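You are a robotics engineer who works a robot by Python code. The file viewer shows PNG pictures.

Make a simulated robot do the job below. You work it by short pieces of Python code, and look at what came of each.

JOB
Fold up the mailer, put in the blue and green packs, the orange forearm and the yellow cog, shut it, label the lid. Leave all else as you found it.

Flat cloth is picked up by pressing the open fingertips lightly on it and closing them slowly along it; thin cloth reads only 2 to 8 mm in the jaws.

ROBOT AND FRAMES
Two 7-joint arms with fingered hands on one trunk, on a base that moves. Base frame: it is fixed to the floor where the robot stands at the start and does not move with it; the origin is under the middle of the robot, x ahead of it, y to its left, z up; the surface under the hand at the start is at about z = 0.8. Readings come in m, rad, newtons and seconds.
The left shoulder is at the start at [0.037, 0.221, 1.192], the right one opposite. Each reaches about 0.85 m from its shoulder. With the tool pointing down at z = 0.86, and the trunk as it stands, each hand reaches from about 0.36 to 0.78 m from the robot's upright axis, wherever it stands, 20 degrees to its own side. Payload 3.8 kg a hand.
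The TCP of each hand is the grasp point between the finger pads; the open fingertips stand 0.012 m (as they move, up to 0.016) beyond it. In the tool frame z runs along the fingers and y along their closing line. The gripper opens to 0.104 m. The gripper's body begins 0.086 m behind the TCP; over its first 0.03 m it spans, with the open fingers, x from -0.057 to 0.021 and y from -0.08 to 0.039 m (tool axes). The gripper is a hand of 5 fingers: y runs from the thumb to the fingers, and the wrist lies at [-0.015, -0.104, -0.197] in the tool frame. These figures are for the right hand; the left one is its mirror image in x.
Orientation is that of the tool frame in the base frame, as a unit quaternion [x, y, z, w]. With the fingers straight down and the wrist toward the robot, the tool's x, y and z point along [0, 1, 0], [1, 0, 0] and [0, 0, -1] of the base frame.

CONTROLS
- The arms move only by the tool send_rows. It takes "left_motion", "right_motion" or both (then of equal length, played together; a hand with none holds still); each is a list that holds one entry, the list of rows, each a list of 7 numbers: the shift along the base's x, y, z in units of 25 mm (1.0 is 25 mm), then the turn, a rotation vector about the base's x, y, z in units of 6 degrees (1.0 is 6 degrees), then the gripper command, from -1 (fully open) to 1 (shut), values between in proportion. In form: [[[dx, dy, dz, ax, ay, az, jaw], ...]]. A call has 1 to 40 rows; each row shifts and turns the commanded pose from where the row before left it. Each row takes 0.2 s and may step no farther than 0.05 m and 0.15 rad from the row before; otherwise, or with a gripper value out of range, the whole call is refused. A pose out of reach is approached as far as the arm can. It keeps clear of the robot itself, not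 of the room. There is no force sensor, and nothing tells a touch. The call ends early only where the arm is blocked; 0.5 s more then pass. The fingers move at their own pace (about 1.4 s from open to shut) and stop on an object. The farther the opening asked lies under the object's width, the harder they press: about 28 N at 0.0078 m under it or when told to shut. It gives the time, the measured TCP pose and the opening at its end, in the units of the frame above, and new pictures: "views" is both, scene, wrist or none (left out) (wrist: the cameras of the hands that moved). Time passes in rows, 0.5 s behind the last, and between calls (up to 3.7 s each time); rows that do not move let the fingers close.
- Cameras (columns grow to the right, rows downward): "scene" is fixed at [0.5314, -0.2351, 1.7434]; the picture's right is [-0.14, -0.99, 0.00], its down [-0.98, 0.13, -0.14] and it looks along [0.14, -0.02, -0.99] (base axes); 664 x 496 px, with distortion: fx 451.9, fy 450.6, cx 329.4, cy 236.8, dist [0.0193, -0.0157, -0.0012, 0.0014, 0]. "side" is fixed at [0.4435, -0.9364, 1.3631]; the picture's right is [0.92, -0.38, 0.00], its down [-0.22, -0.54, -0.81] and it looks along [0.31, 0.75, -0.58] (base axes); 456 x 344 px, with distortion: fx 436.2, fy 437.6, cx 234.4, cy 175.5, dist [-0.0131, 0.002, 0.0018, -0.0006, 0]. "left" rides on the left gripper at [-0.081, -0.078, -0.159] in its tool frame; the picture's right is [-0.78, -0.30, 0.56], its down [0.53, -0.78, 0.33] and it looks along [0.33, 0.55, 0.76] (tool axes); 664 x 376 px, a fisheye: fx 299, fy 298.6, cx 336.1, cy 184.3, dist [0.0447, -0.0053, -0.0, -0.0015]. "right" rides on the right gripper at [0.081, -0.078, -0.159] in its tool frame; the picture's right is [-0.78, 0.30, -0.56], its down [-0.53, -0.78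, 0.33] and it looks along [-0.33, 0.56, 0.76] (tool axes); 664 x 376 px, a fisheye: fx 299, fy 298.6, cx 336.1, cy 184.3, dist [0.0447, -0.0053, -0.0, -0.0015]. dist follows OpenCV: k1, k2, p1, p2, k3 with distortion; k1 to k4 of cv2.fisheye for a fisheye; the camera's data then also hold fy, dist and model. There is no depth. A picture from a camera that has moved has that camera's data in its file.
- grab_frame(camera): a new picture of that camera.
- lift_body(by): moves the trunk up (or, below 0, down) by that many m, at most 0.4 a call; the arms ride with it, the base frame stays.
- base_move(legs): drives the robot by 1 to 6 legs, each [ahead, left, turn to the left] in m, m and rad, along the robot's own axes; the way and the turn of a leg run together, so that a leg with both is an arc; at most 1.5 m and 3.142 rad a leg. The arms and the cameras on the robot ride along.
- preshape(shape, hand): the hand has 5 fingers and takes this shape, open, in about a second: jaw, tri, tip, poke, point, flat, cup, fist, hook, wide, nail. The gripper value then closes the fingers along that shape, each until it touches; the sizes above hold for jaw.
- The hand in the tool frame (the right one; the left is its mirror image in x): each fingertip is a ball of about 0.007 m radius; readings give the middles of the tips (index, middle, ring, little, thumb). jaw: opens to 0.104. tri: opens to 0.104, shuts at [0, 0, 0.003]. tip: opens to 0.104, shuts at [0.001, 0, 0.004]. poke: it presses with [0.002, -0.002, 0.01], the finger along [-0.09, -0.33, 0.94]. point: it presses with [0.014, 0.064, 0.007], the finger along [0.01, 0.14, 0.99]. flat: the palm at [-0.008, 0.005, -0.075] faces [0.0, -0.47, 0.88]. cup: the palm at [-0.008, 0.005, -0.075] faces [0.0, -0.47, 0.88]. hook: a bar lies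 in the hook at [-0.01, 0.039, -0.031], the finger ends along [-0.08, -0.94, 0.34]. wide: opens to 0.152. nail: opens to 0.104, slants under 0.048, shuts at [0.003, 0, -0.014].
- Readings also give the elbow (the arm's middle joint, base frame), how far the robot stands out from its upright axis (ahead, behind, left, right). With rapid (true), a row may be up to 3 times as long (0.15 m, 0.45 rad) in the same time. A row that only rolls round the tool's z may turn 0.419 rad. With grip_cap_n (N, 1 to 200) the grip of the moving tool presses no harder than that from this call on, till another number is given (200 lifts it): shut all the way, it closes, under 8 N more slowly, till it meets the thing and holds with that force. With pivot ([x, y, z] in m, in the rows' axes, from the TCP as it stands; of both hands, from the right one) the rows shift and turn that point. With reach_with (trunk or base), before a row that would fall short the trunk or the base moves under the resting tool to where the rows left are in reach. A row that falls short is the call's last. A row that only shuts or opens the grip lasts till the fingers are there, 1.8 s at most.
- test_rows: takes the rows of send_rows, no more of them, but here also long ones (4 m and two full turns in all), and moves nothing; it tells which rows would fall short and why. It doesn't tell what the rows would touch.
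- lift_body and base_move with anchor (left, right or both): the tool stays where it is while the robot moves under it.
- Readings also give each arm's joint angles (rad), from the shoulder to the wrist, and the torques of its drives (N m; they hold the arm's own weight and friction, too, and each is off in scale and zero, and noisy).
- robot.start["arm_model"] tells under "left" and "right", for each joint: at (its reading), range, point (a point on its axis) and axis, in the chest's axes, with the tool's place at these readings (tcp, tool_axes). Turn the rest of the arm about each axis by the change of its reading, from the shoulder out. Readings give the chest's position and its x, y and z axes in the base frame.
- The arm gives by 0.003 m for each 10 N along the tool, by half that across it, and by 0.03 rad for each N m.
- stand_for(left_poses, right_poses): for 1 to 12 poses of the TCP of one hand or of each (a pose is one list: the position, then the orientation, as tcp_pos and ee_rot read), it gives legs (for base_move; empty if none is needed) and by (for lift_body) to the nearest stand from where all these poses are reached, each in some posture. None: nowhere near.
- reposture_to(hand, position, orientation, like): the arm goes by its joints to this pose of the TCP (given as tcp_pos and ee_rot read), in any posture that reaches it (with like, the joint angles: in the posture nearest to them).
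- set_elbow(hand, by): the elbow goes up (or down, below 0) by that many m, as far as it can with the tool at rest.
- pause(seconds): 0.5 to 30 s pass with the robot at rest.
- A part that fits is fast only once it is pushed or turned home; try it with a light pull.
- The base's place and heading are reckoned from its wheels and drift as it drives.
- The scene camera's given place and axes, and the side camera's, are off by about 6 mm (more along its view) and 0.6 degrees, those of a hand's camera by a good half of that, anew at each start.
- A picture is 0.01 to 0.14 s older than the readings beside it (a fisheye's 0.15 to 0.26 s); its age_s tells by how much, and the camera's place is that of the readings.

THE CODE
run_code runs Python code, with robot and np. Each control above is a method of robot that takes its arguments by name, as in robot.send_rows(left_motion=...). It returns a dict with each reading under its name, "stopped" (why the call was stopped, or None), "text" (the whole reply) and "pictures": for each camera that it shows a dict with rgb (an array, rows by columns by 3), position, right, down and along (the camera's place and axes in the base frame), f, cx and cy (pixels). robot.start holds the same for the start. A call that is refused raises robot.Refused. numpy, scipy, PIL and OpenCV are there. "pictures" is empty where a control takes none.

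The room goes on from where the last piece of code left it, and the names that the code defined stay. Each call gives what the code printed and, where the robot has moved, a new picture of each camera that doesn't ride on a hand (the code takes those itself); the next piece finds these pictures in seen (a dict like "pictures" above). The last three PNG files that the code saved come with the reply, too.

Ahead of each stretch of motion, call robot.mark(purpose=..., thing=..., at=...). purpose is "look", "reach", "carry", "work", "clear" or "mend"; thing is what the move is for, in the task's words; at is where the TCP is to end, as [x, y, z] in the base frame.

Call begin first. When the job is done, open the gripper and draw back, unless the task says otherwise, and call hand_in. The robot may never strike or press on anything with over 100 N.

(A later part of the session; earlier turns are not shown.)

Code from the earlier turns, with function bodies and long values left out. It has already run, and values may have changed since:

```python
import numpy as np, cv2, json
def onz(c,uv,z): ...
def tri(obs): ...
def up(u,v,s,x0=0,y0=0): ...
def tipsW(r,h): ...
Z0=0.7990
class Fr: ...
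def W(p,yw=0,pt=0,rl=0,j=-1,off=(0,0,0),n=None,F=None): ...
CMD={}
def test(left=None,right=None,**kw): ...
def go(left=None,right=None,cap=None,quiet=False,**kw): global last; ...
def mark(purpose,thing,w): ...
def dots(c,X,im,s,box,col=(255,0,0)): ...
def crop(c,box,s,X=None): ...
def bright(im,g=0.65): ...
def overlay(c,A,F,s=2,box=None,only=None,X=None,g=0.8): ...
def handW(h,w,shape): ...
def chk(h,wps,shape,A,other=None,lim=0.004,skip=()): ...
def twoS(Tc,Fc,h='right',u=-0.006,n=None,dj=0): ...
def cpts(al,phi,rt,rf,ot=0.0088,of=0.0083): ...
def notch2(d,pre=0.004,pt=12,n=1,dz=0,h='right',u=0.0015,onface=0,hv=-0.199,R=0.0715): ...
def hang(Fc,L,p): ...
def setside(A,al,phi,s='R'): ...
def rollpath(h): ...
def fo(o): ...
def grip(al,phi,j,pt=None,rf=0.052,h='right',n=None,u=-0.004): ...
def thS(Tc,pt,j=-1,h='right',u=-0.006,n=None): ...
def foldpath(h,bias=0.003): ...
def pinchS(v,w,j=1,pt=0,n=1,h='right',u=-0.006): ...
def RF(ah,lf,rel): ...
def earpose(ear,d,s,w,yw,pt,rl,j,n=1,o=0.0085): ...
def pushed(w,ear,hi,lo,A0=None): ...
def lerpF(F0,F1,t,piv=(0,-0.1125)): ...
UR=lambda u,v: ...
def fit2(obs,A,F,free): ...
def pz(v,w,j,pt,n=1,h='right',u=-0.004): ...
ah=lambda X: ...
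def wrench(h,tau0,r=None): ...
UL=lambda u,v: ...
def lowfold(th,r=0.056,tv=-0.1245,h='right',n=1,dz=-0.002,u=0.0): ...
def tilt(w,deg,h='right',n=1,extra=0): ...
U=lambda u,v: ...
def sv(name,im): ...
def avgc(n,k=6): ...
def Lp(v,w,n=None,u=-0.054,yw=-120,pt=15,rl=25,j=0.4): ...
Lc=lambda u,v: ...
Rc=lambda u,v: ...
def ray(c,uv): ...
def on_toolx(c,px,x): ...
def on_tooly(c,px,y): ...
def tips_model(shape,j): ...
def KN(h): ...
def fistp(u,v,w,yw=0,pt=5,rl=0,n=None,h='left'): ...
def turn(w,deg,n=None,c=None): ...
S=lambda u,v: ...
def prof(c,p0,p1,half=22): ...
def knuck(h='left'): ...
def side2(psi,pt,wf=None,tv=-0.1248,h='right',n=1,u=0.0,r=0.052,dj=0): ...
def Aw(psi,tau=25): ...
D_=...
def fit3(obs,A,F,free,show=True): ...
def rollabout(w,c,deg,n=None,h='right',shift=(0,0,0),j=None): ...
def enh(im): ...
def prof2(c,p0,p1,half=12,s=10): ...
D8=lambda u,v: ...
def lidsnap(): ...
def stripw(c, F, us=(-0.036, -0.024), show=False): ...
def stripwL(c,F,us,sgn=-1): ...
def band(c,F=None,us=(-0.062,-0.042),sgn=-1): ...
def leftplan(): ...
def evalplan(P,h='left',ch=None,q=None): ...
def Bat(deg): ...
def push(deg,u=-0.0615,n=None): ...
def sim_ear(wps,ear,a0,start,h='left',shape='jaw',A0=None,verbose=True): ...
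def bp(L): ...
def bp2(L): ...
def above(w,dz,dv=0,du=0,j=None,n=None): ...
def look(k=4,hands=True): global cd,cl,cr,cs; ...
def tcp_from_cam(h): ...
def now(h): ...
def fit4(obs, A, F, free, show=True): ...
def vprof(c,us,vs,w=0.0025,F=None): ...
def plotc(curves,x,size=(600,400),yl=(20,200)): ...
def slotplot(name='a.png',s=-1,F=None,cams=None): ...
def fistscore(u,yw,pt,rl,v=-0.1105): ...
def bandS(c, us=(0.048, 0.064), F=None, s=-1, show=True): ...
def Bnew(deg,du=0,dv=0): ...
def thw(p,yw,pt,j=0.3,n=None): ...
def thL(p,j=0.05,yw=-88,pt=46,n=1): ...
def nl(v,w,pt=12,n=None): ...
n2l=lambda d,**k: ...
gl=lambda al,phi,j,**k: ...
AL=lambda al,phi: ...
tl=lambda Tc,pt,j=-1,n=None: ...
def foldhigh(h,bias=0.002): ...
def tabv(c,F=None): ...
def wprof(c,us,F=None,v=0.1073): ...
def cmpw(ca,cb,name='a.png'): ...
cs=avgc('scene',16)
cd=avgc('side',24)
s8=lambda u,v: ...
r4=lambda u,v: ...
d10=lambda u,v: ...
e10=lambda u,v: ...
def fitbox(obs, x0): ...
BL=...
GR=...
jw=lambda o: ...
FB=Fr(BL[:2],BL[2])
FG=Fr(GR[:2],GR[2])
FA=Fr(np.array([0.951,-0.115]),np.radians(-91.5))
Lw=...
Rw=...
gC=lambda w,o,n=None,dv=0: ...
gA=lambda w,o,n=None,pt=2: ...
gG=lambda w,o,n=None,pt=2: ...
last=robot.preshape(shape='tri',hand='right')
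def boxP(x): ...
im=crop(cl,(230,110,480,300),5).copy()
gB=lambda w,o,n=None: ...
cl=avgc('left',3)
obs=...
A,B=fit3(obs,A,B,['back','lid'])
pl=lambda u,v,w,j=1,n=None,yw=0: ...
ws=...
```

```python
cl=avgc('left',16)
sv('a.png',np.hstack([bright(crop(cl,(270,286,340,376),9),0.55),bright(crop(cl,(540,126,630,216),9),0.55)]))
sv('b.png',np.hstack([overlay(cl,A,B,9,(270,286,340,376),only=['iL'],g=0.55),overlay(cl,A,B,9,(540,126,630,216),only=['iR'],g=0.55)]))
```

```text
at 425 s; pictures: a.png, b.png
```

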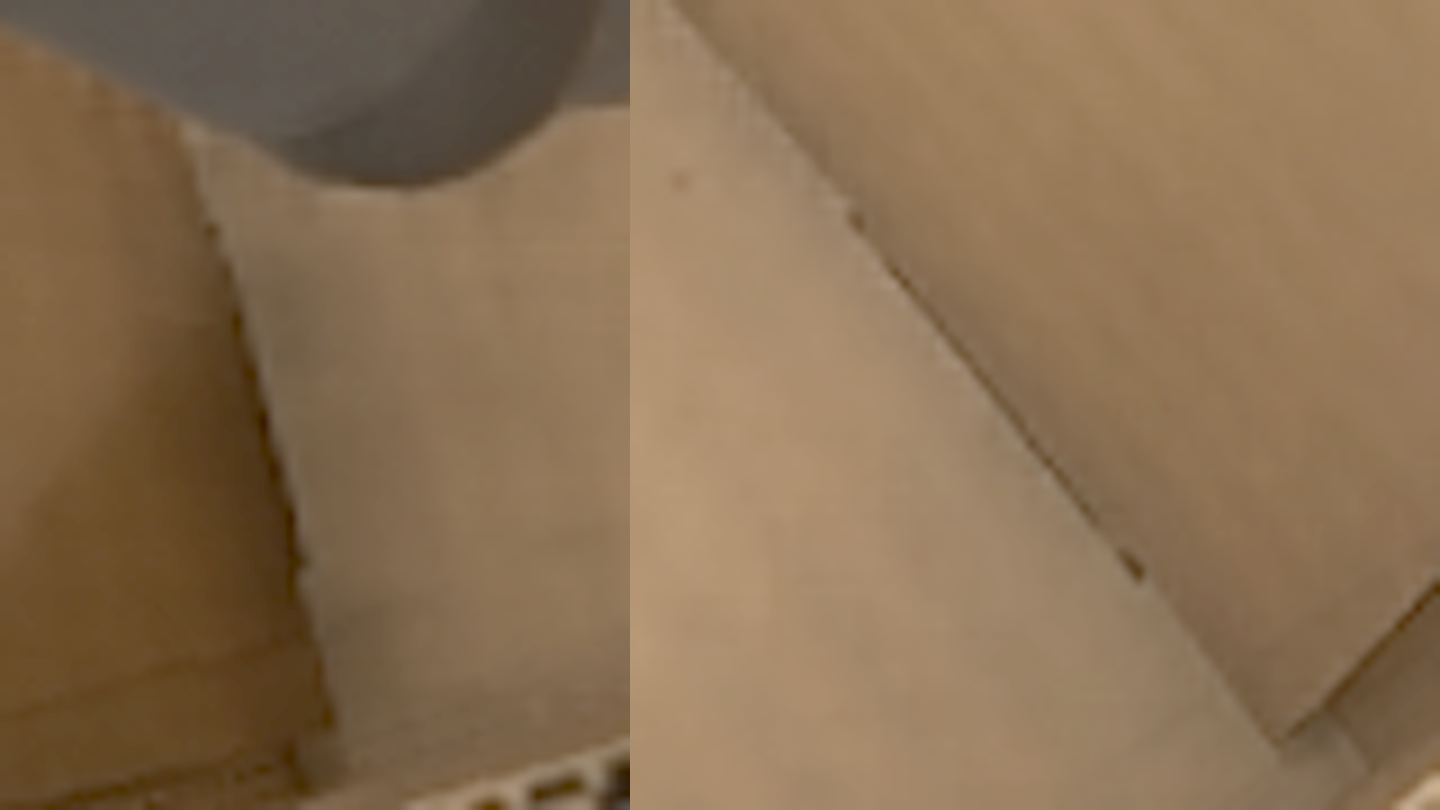

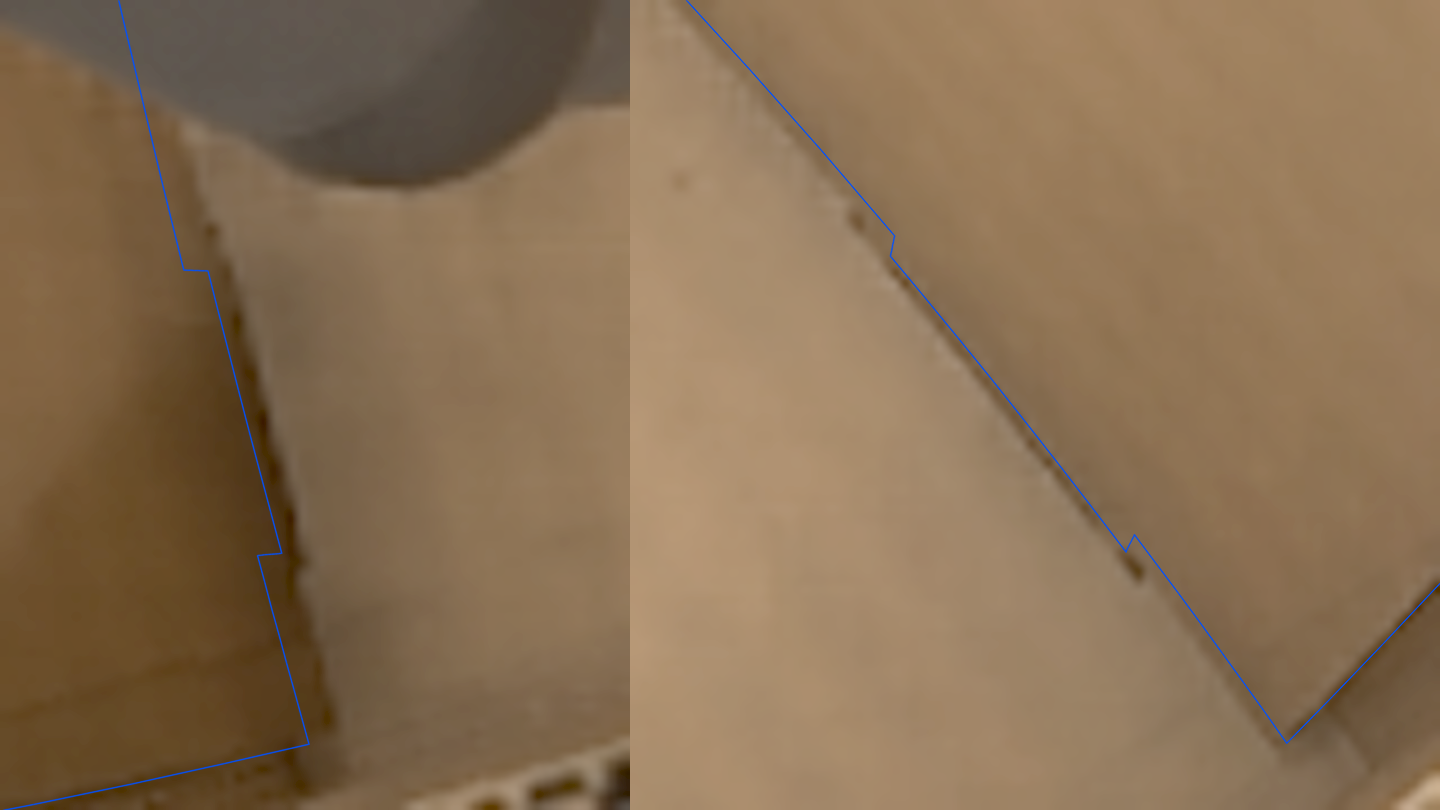

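```python
gG=lambda w,o,n=None,pt=1: W((0.004,0,w),90,pt,j=jw(o),off=(0.004,0,0),F=FG,n=n)
rel=[pl(0.004,0.044,0.0165,j=0.2,n=1),pl(0.004,0.044,0.0165,j=jw(0.056),n=1)]
mark('clear','blue pack',pl(0.004,0.046,0.10))
ws=[pl(0.003,0.045,0.060,j=jw(0.056),n=1),pl(0.0,0.050,0.105,j=jw(0.056),n=1),pl(-0.002,0.085,0.116,j=jw(0.06),n=1),pl(0.0,0.20,0.110,j=jw(0.066),n=3),pl(0.045,0.30,0.085,j=jw(0.068),n=3,yw=2),pl(0.115,0.358,0.056,j=jw(0.068),n=3,yw=3.5),gG(0.040,0.068,n=1)]
chk('left',rel+ws,'jaw',A,lim=0.006)
go(left=rel,quiet=True); mark('reach','green pack',ws[-1]); go(left=ws)
cl=avgc('left',4); cs=avgc('scene',4)
im=crop(cl,(230,110,480,300),5).copy(); dots(cl,boxP(GR),im,5,(230,110,480,300)); dots(cl,FA.w(np.array([[0,0,0.007],[0.045,0,0.007],[-0.045,0,0.007]])),im,5,(230,110,480,300)); sv('c.png',im)
```

```text
0 ['base:thT 3', 'table:thT 5']
1 ['base:thT 3', 'table:thT 5']
t 430.2 13 rows
left jaw tcp [0.1312 0.363  0.0406] ypr [ 3.6  0.9 -0.2] err mm [-0.9 -0.4  0.6] deg [-0.2  0.1 -0.1] w 0.0675
   idx [0.1719 0.3597 0.038 ] mid [0.1721 0.3761 0.0374] thumb [0.0884 0.3594 0.0373] | tool idx [-0.0059, 0.0404, 0.0032] th [-0.0009, -0.0429, 0.0027]
   q [1.129, 0.784, -1.185, 1.241, 0.946, -0.826, 0.463] tau [15.69, 4.11, 7.01, 1.03, -0.45, 0.48, 0.09] elbow [-0.3   0.43  0.29]
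at 430 s; pictures: scene, side, c.png
```

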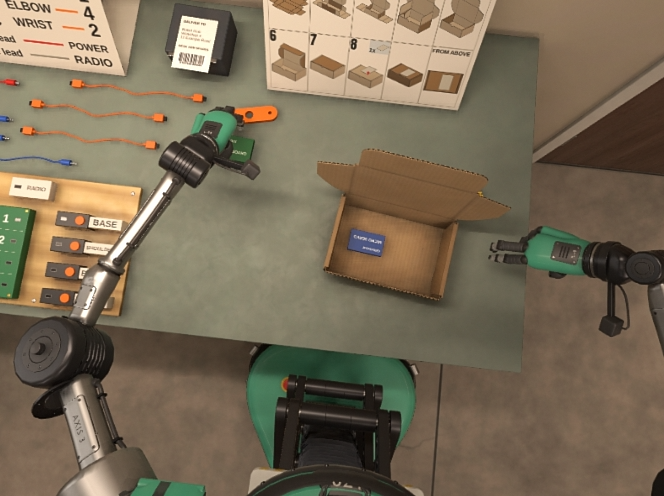

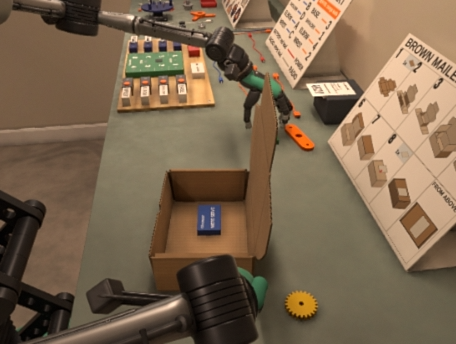

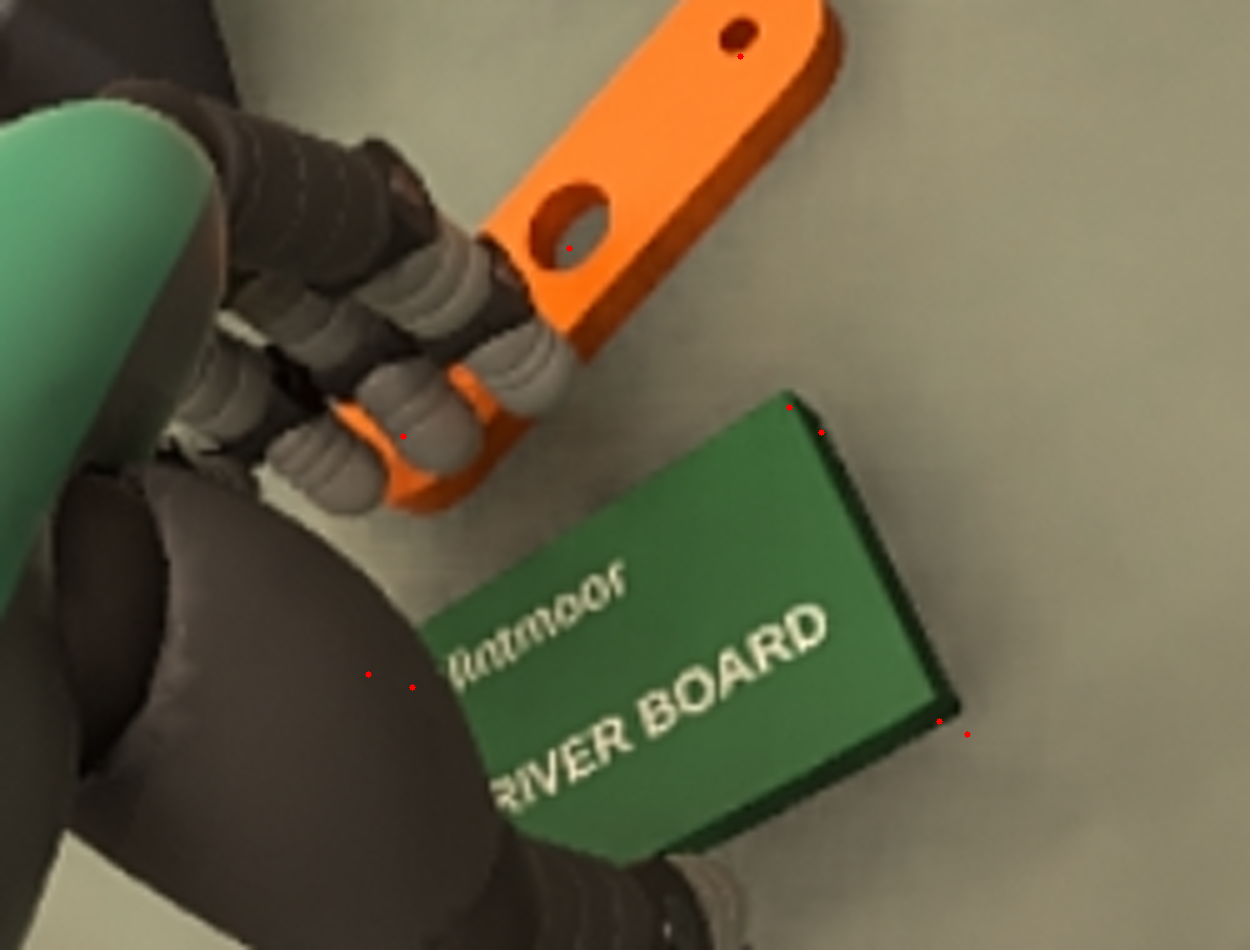

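```python
l5=lambda u,v: up(u,v,5,230,110)
P1=onz(cl,l5(961,710),Z0)[0]; P2=onz(cl,l5(819,419),Z0)[0]
for H in (0.008,0.010,0.012): print(H,(onz(cl,l5(934,694),Z0+H)[0]-P1)[:2]*1000,(onz(cl,l5(789,389),Z0+H)[0]-P2)[:2]*1000)
print('corners',FG.b(P1),FG.b(P2),FG.b(onz(cl,l5(424,622),Z0+0.010)[0]),FG.b(onz(cl,l5(625,864),Z0+0.010)[0]))
for H in (0.006,0.007,0.008): print(H,FA.b(onz(cl,l5(569,226),Z0+H)[0]),FA.b(onz(cl,l5(739,35),Z0+H)[0]),'top edge',FA.b(onz(cl,l5(700,192),Z0+H)[0]),'far',FA.b(onz(cl,l5(580,120),Z0+H)[0]))
print('bottom edge',FA.b(onz(cl,l5(720,214),Z0)[0]),FA.b(onz(cl,l5(590,356),Z0)[0]))
```

```text
0.008 [1.5325 0.1534] [ 2.6526 -0.5692]
0.01 [ 0.7642 -0.0938] [ 1.358  -0.6407]
0.012 [-0.0041 -0.3411] [ 0.0633 -0.7122]
corners [ 0.0429 -0.0231  0.    ] [0.0429 0.0287 0.    ] [-0.0297  0.0304  0.01  ] [-0.0091 -0.0227  0.01  ]
0.006 [0.0027 0.0045 0.006 ] [0.0481 0.0046 0.006 ] top edge [ 0.0225 -0.0129  0.006 ] far [0.0181 0.0203 0.006 ]
0.007 [0.0028 0.0036 0.007 ] [0.0479 0.0037 0.007 ] top edge [ 0.0225 -0.0138  0.007 ] far [0.0181 0.0192 0.007 ]
0.008 [0.0029 0.0026 0.008 ] [0.0478 0.0027 0.008 ] top edge [ 0.0225 -0.0146  0.008 ] far [0.0181 0.0182 0.008 ]
bottom edge [ 0.022  -0.0145  0.    ] [-0.0112 -0.0141  0.    ]
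at 430 s; pictures: none, as the robot has not moved
```

```python
FG=Fr(FG.w((0.0006,0.0035,0))[:2],FG.yaw); FA=Fr(FA.w((0.0028,0.0025,0))[:2],FA.yaw)
mark('reach','green pack',gG(0.016,0.06))
go(left=[gG(0.025,0.066,n=1),gG(0.016,0.063,n=1),gG(0.016,0.053,n=1),gG(0.016,0.0,n=1)],cap=12)
cl=avgc('left',3); sv('c.png',crop(cl,(230,110,480,300),4))
cs=avgc('scene',8); sv('a.png',bright(crop(cs,(310,180,470,310),7),0.8))
```

```text
t 432.4 4 rows
left jaw tcp [0.1346 0.3625 0.0164] ypr [ 3.7  1.1 -0.1] err mm [-1.  -0.6  0.4] deg [-0.1 -0.1  0. ] w 0.049
   idx [0.1673 0.3581 0.0126] mid [0.1673 0.3752 0.0139] thumb [0.103  0.3601 0.0128] | tool idx [-0.0065, 0.0323, 0.0044] th [-0.0003, -0.0318, 0.003]
   q [1.117, 0.747, -1.222, 1.171, 0.944, -0.764, 0.461] tau [16.19, 4.46, 6.55, 1.13, -0.41, 0.54, 0.14] elbow [-0.29  0.43  0.28]
at 432 s; pictures: scene, side, c.png, a.png
```

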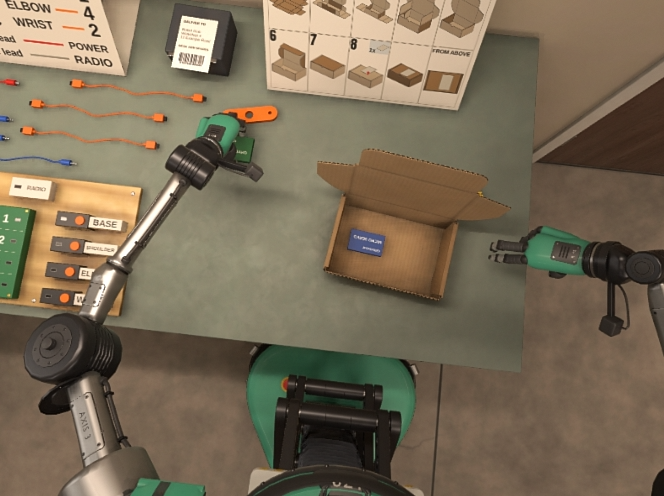

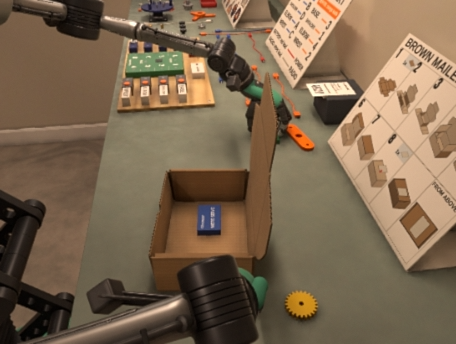

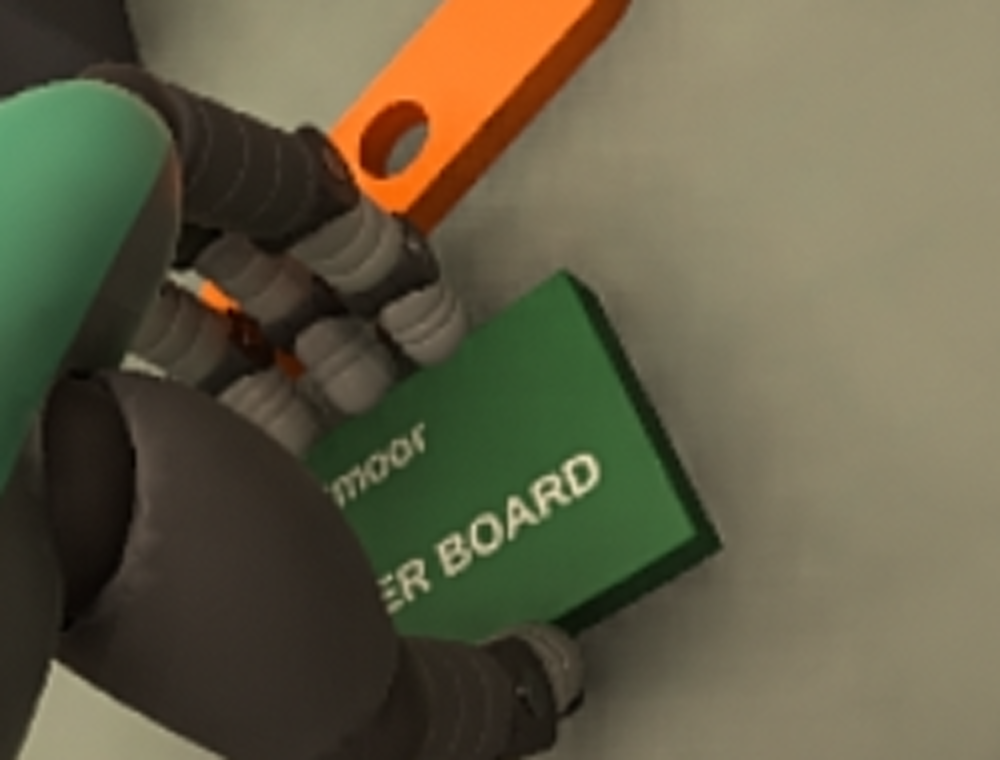

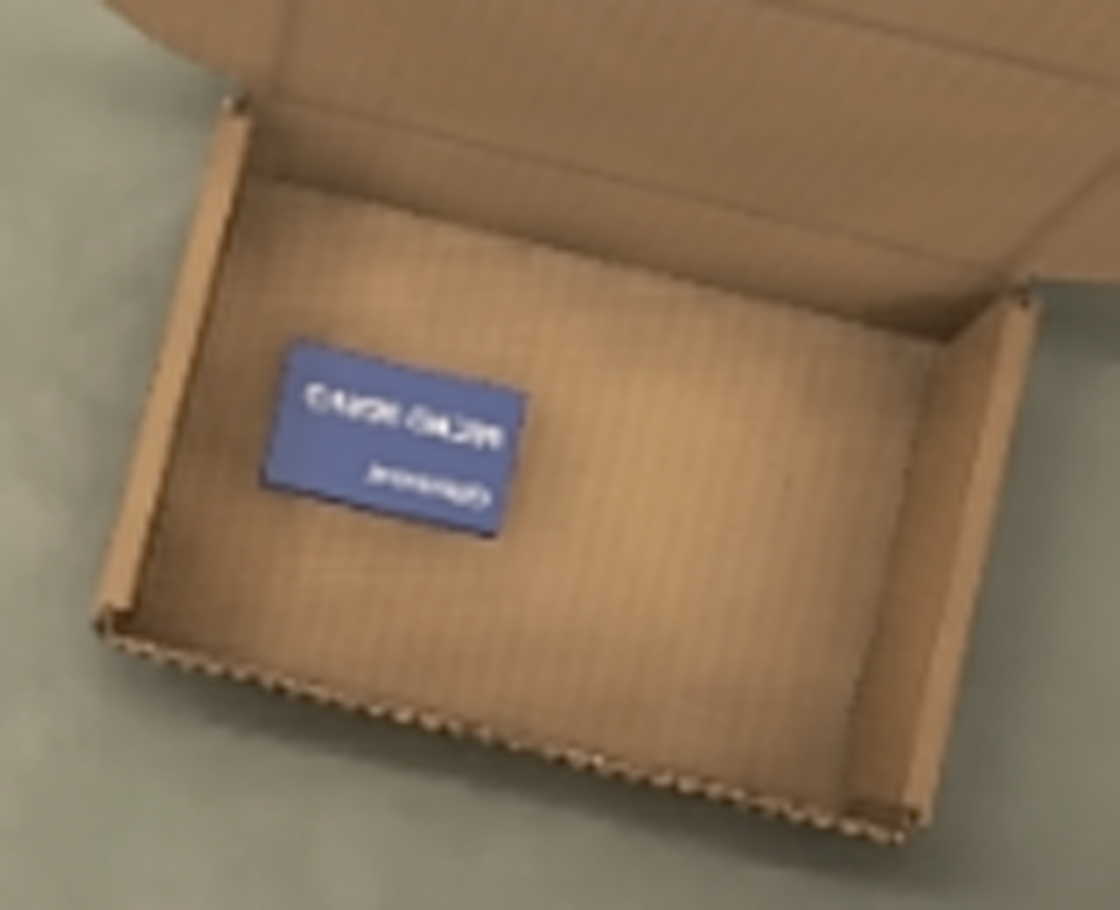

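```python
s7=lambda u,v: up(u,v,7,310,180)
for p in ((290,339),(529,388),(499,536),(261,484)): print(B.b(onz(cs,s7(*p),Z0+0.0145)[0]))
ws=[gG(0.040,0,n=1),pl(0.10,0.345,0.072,n=2,yw=3.5),pl(0.035,0.285,0.10,n=3,yw=2),pl(0.0,0.19,0.114,n=3),pl(0.002,0.0,0.112,n=5),pl(0.004,-0.034,0.098,n=1),pl(0.004,-0.042,0.070,n=1),pl(0.004,-0.042,0.030,n=2),pl(0.004,-0.042,0.0165,n=2)]
chk('left',[dict(w,j=0.04) for w in ws],'jaw',A,lim=0.006,other=(CMD['right'],'jaw'))
mark('carry','green pack',ws[-1])
go(left=ws,cap=12)
look(3)
```

```text
[0.0233 0.0826 0.0145]
[0.0264 0.0102 0.0145]
[-0.019   0.0087  0.0145]
[-0.0212  0.0806  0.0145]
19 ['base:thT 3', 'table:thT 5']
t 436.7 20 rows
left jaw tcp [ 0.0052 -0.0458  0.0184] ypr [-0.2  1.4  0. ] err mm [1.2 0.2 1.9] deg [ 0.  -0.4 -0.2] w 0.0489
   idx [ 0.0376 -0.0536  0.0146] mid [ 0.0386 -0.0353  0.0161] thumb [-0.027  -0.0458  0.0142] | tool idx [-0.0077, 0.0324, 0.0046] th [-0.0001, -0.0322, 0.0034]
   q [1.068, 0.166, -1.475, 1.573, 0.337, -1.363, 1.321] tau [10.33, -0.86, 3.99, 0.95, -0.09, -0.24, 0.2] elbow [-0.23  0.27  0.23]
at 437 s; pictures: scene, side, a.png, b.png, c.png
```

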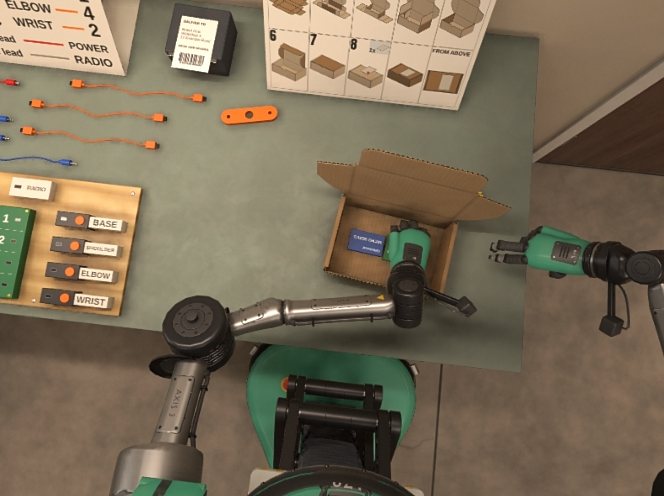

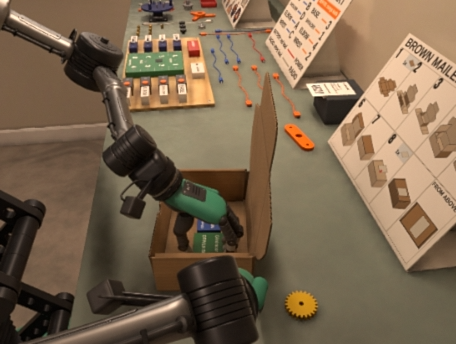

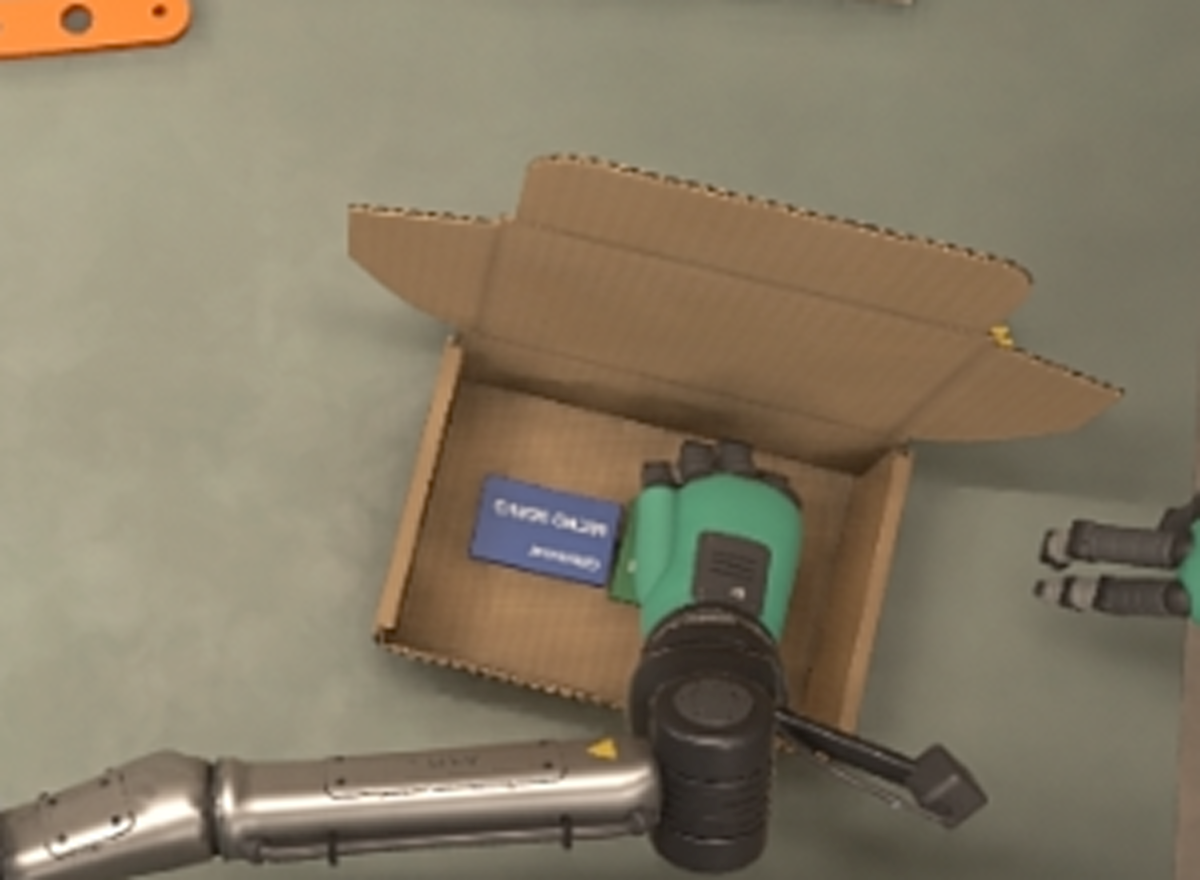

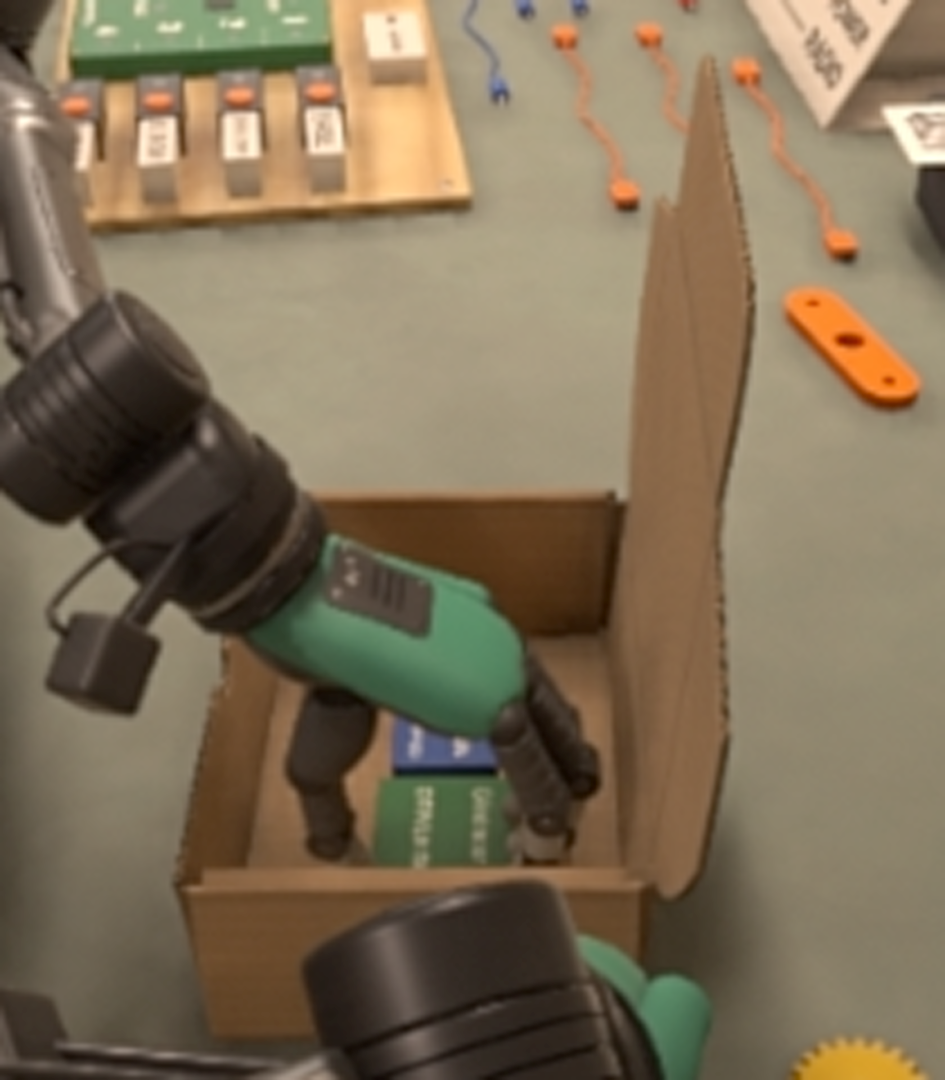

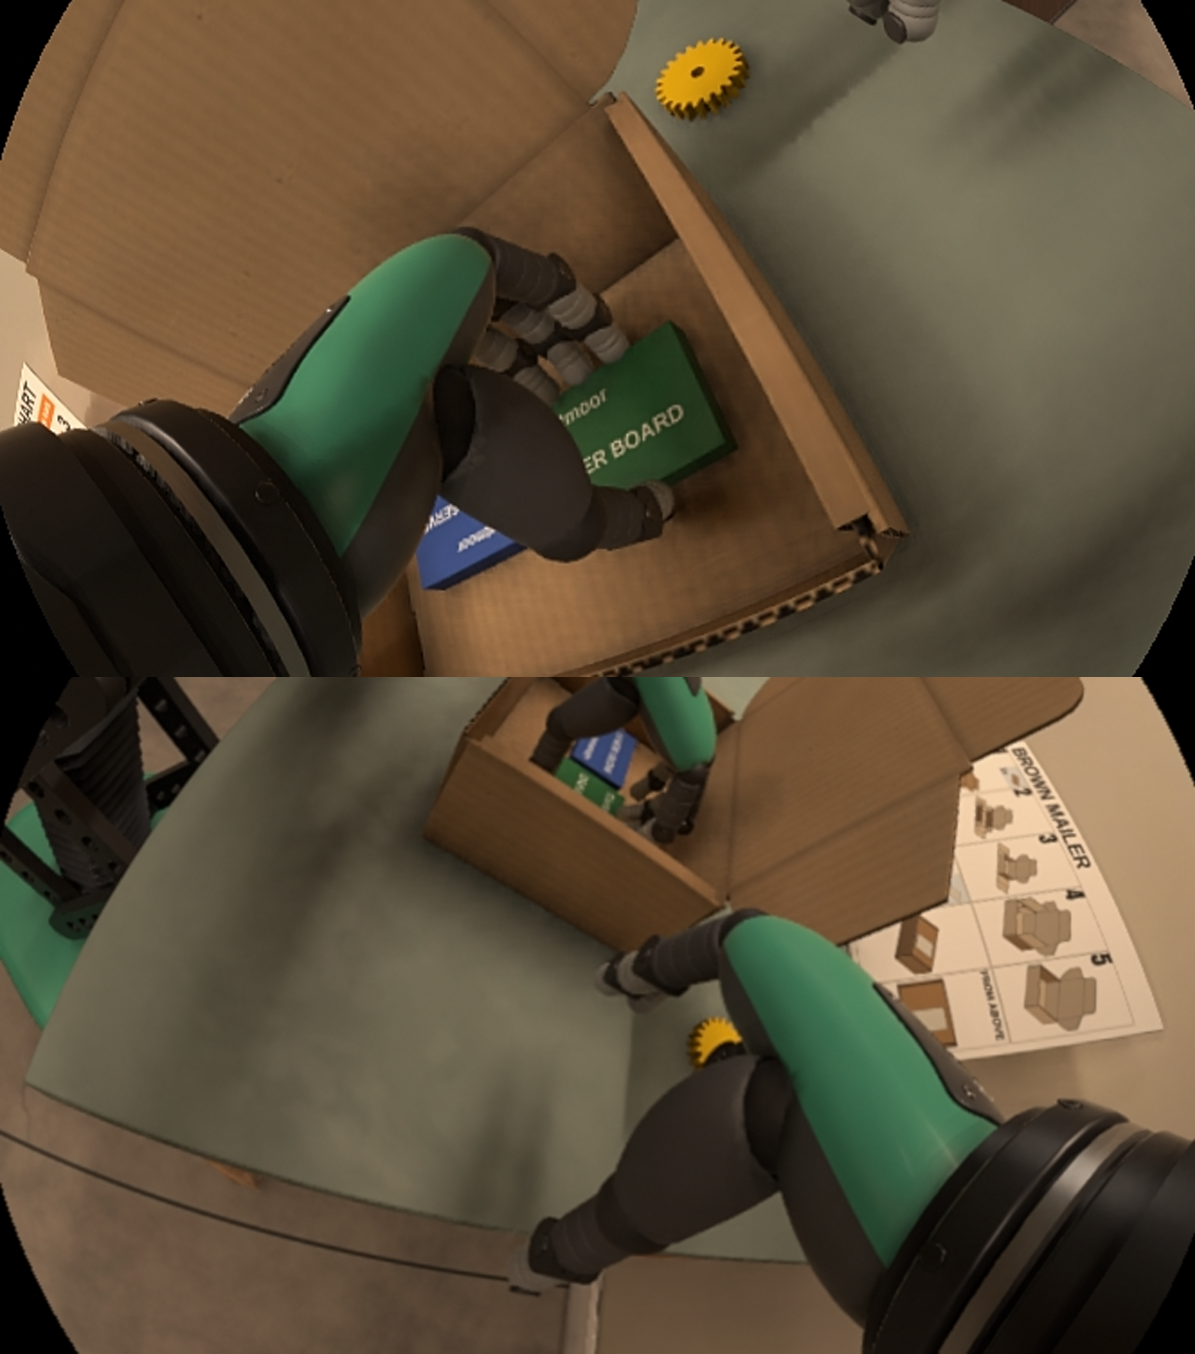

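```python
X,res=tri([(cl,Lc(697,72)),(cd,e10(1014,264))]); print('cog',X,res,B.b(X),B.b(onz(cl,Lc(697,72),Z0+0.009)[0]))
for nm_,p,z in (('disp bottom',(222,78),Z0),('sheet bl',(268,90),Z0),('sheet br',(458,110),Z0),('label fl',(168,68),0.88),('label fr',(210,75),0.88)): print(nm_,onz(cs,p,z)[0],B.b(onz(cs,p,z)[0]))
gA=lambda w,o,n=None,pt=1.5: W((0,0,w),90,pt,j=jw(o),off=(0.004,0,0),F=FA,n=n)
nm,X,r=handW('left',gA(0.014,0.046),'jaw'); i=np.argsort(-(X[:,0]+r))[:5]; print([(nm[k],X[k].round(3),r[k]) for k in i])
sv('a.png',bright(crop(cs,(150,0,330,140),7),0.8)); sv('b.png',bright(crop(cd,(280,50,400,170),8),0.8))
print(last['right_fingertips'])
```

```text
cog [ 0.7045 -0.5637  0.8089] [array([-0., -0.]), array([-0.,  0.])] [ 0.1513 -0.1499  0.0099] [ 0.1525 -0.1501  0.009 ]
disp bottom [ 1.0466 -0.0649  0.799 ] [ 0.2832  0.4404 -0.    ]
sheet bl [ 1.0054 -0.1626  0.799 ] [0.2814 0.3343 0.    ]
sheet br [ 0.9038 -0.5708  0.799 ] [ 0.3389 -0.0824  0.    ]
label fl [1.0378 0.0273 0.88  ] [0.2407 0.5226 0.081 ]
label fr [ 1.0118 -0.0556  0.88  ] [0.2474 0.436  0.081 ]
[('midM', array([ 1.003, -0.112,  0.846]), np.float64(0.009)), ('midP', array([ 1.003, -0.112,  0.846]), np.float64(0.009)), ('midP', array([ 1.   , -0.112,  0.856]), np.float64(0.0092)), ('ringP', array([ 1.   , -0.094,  0.853]), np.float64(0.009)), ('ringM', array([ 1.   , -0.094,  0.853]), np.float64(0.009))]
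[[0.0085, 0.056, 0.004], [-0.0081, 0.0592, 0.0038], [-0.0238, -0.0086, -0.0559], [-0.0368, -0.0091, -0.0622], [0.0002, -0.0607, 0.0028]]
at 437 s; pictures: a.png, b.png
```

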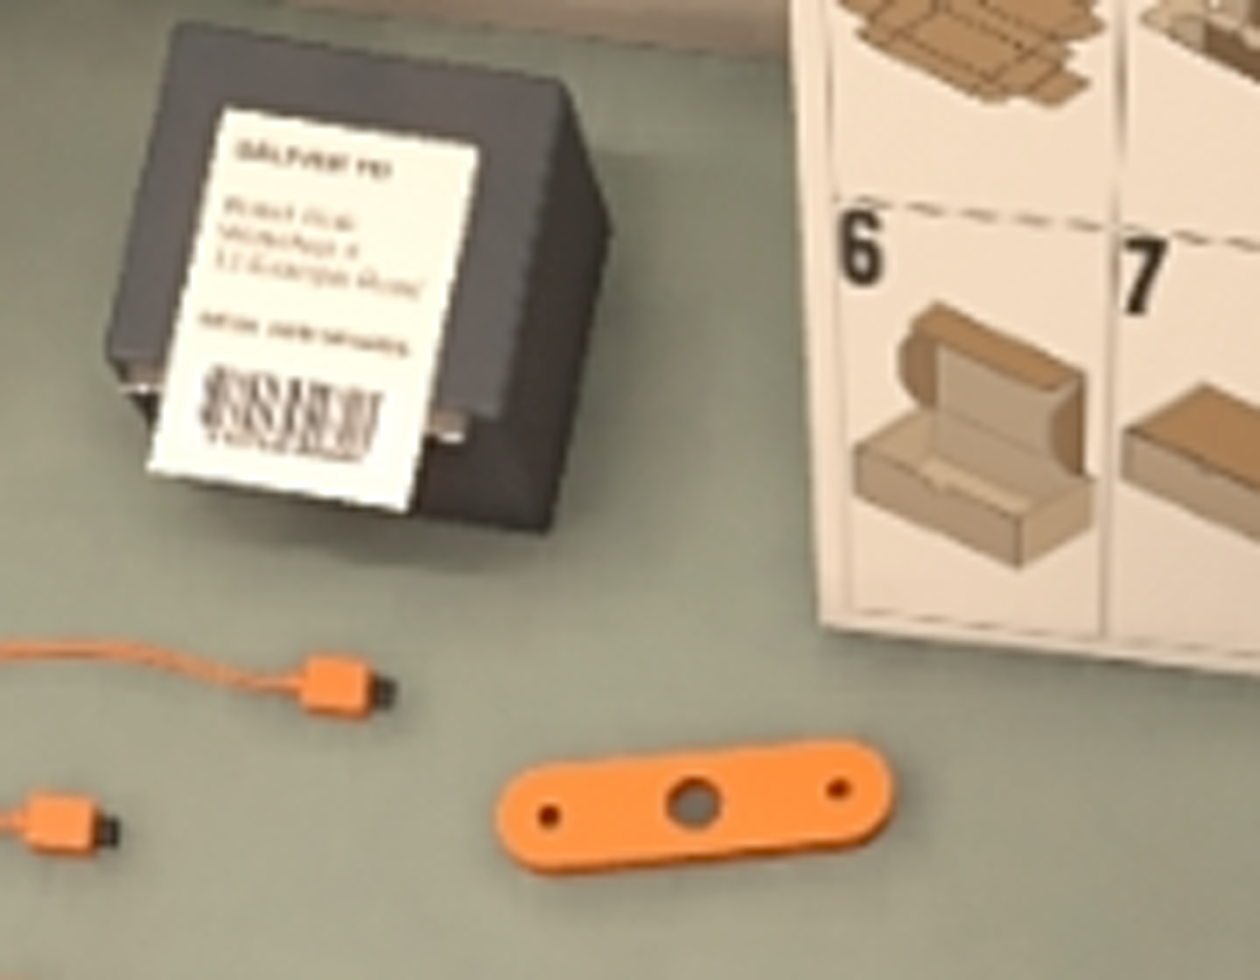

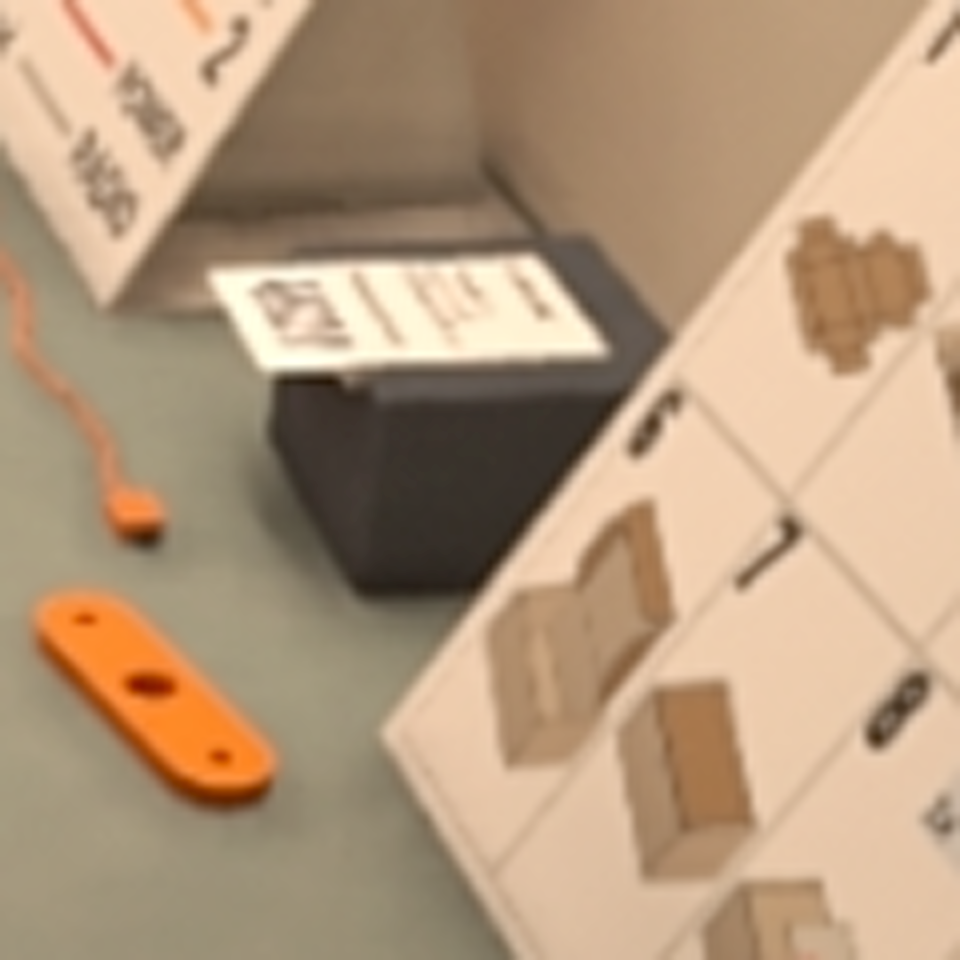

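```python
sA=lambda u,v: up(u,v,7,150,0); dA=lambda u,v: up(u,v,8,280,50)
LB={}
for nm_,a,b in (('fl',(148,470),(206,270)),('fr',(409,511),(266,372)),('br',(480,146),(612,353)),('bl',(224,109),(538,253)),('dtr',(503,414),(378,395)),('dbr',(548,533),(360,594))):
    X,res=tri([(cs,sA(*a)),(cd,dA(*b))]); LB[nm_]=X; print(nm_,X,res)
print(np.linalg.norm(LB['fl']-LB['fr']),np.linalg.norm(LB['br']-LB['fr']),np.linalg.norm(LB['bl']-LB['fl']))
edge=np.concatenate([np.linspace(LB['fl'],LB['fr'],20),np.linspace(LB['fr'],LB['br'],20)])
for dz in (0,0.02,0.04,0.06):
    nm,X,r=handW('left',gA(0.014+dz,0.046),'jaw'); d=np.linalg.norm(X[:,None]-edge,axis=2).min(1)-r; print(dz,nm[d.argmin()],d.min().round(4))
```

```text
fl [1.0437 0.0238 0.8728] [array([-0. ,  0.2]), array([ 0.1, -0. ])]
fr [ 1.0226 -0.0504  0.8714] [array([ 0. , -0.1]), array([-0.1,  0. ])]
br [ 1.133  -0.0827  0.873 ] [array([-0. ,  0.2]), array([ 0.2, -0.1])]
bl [ 1.1543 -0.0089  0.8739] [array([-0.,  0.]), array([ 0., -0.])]
dtr [ 1.0467 -0.0807  0.8731] [array([-0.1,  0.6]), array([ 0.4, -0.2])]
dbr [ 1.0503 -0.0784  0.7993] [array([ 0. , -0.1]), array([-0.1,  0. ])]
0.07713744271558774 0.11506200726410835 0.11530611633449109
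0 litP 0.038
0.02 litM 0.038
0.04 litM 0.0396
0.06 litT 0.0443
at 437 s; pictures: none, as the robot has not moved
```

```python
FC=Fr(np.array([0.7048,-0.5638]),B.yaw)
gC=lambda w,o,n=None,dv=0,du=0: W((du,dv,w),88,1,j=jw(o),off=(0.0,0,0),F=FC,n=n)
rel=[pl(0.004,-0.042,0.016,j=0.02,n=1),pl(0.004,-0.042,0.016,j=jw(0.064),n=1)]
ws=[pl(0.003,-0.041,0.060,j=jw(0.064),n=1),pl(0.0,-0.034,0.103,j=jw(0.06),n=1),pl(-0.002,0.005,0.114,j=jw(0.055),n=1),pl(0.0,0.20,0.112,j=jw(0.05),n=5,yw=3),pl(0.06,0.30,0.088,j=jw(0.048),n=3,yw=10),pl(0.185,0.348,0.055,j=jw(0.048),n=4,yw=19),gA(0.036,0.048,n=1)]
Rw=[gC(0.068,0.085,dv=-0.098,du=-0.06,n=4),gC(0.055,0.072,dv=-0.06,du=-0.008,n=4),gC(0.042,0.068,dv=-0.012,n=3),gC(0.034,0.068,n=2)]
chk('left',rel+ws,'jaw',A,lim=0.003); chk('right',Rw,'jaw',A,lim=0.012)
mark('clear','green pack',ws[1]); go(left=rel,quiet=True)
test(ws,Rw)
mark('reach','orange forearm (right hand: yellow cog)',ws[-1]); go(ws,Rw)
cl=avgc('left',4); cr=avgc('right',4); cs=avgc('scene',4)
im=crop(cl,(230,90,480,300),4).copy(); dots(cl,FA.w(np.array([[0,0,0.008],[0.045,0,0.008],[-0.045,0,0.008]])),im,4,(230,90,480,300))
im2=crop(cr,(184,90,434,300),4).copy(); dots(cr,FC.w(np.array([[0,0,0.009]]+[[0.0255*np.cos(a),0.0255*np.sin(a),0.009] for a in np.arange(0,6.28,0.785)])),im2,4,(184,90,434,300)); sv('c.png',np.hstack([im,im2]))
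```

```text
0 ['base:thT 3']
1 ['base:thT 3']
16 rows: every row is in reach
left fingertips at the last pose, as now bent (base frame): [[0.99, -0.13, 0.831], [0.991, -0.113, 0.831], [0.992, -0.097, 0.835], [0.993, -0.082, 0.847], [0.909, -0.121, 0.83]]
right fingertips at the last pose, as now bent (base frame): [[0.718, -0.508, 0.829], [0.735, -0.512, 0.829], [0.722, -0.581, 0.887], [0.734, -0.586, 0.893], [0.68, -0.618, 0.829]]
t 442.2 16 rows
left jaw tcp [0.2171 0.3508 0.0365] ypr [19.9  1.5 -0.1] err mm [-0.7 -2.   0.5] deg [-0.  -0.1 -0.4] w 0.0482
   idx [0.2485 0.3557 0.0334] mid [0.2431 0.3719 0.033 ] thumb [0.188  0.3406 0.0323] | tool idx [-0.0061, 0.0311, 0.0039] th [0.0003, -0.0309, 0.0034]
   q [1.276, 0.328, -1.166, 0.574, 0.789, -0.812, 0.59] tau [18.76, 2.55, 3.28, 1.71, -0.54, 0.6, 0.14] elbow [-0.21  0.33  0.3 ]
right tri tcp [ 0.1505 -0.148   0.0318] ypr [88.   1.1  0.2] err mm [-1.2  1.9 -2.2] deg [ 0.1  0.2 -0. ] w 0.0691
   idx [ 0.1437 -0.1063  0.0285] mid [ 0.1604 -0.1076  0.0283] thumb [ 0.1492 -0.1901  0.0276] | tool idx [0.0082, 0.0414, 0.0041] th [-0.0003, -0.0422, 0.0034]
   q [1.131, 0.503, -0.88, 0.726, 1.63, -1.342, -1.422] tau [16.33, 3.03, 3.93, 2.58, 0.78, 0.16, -0.04] elbow [-0.16 -0.31  0.28]
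at 442 s; pictures: scene, side, c.png
```

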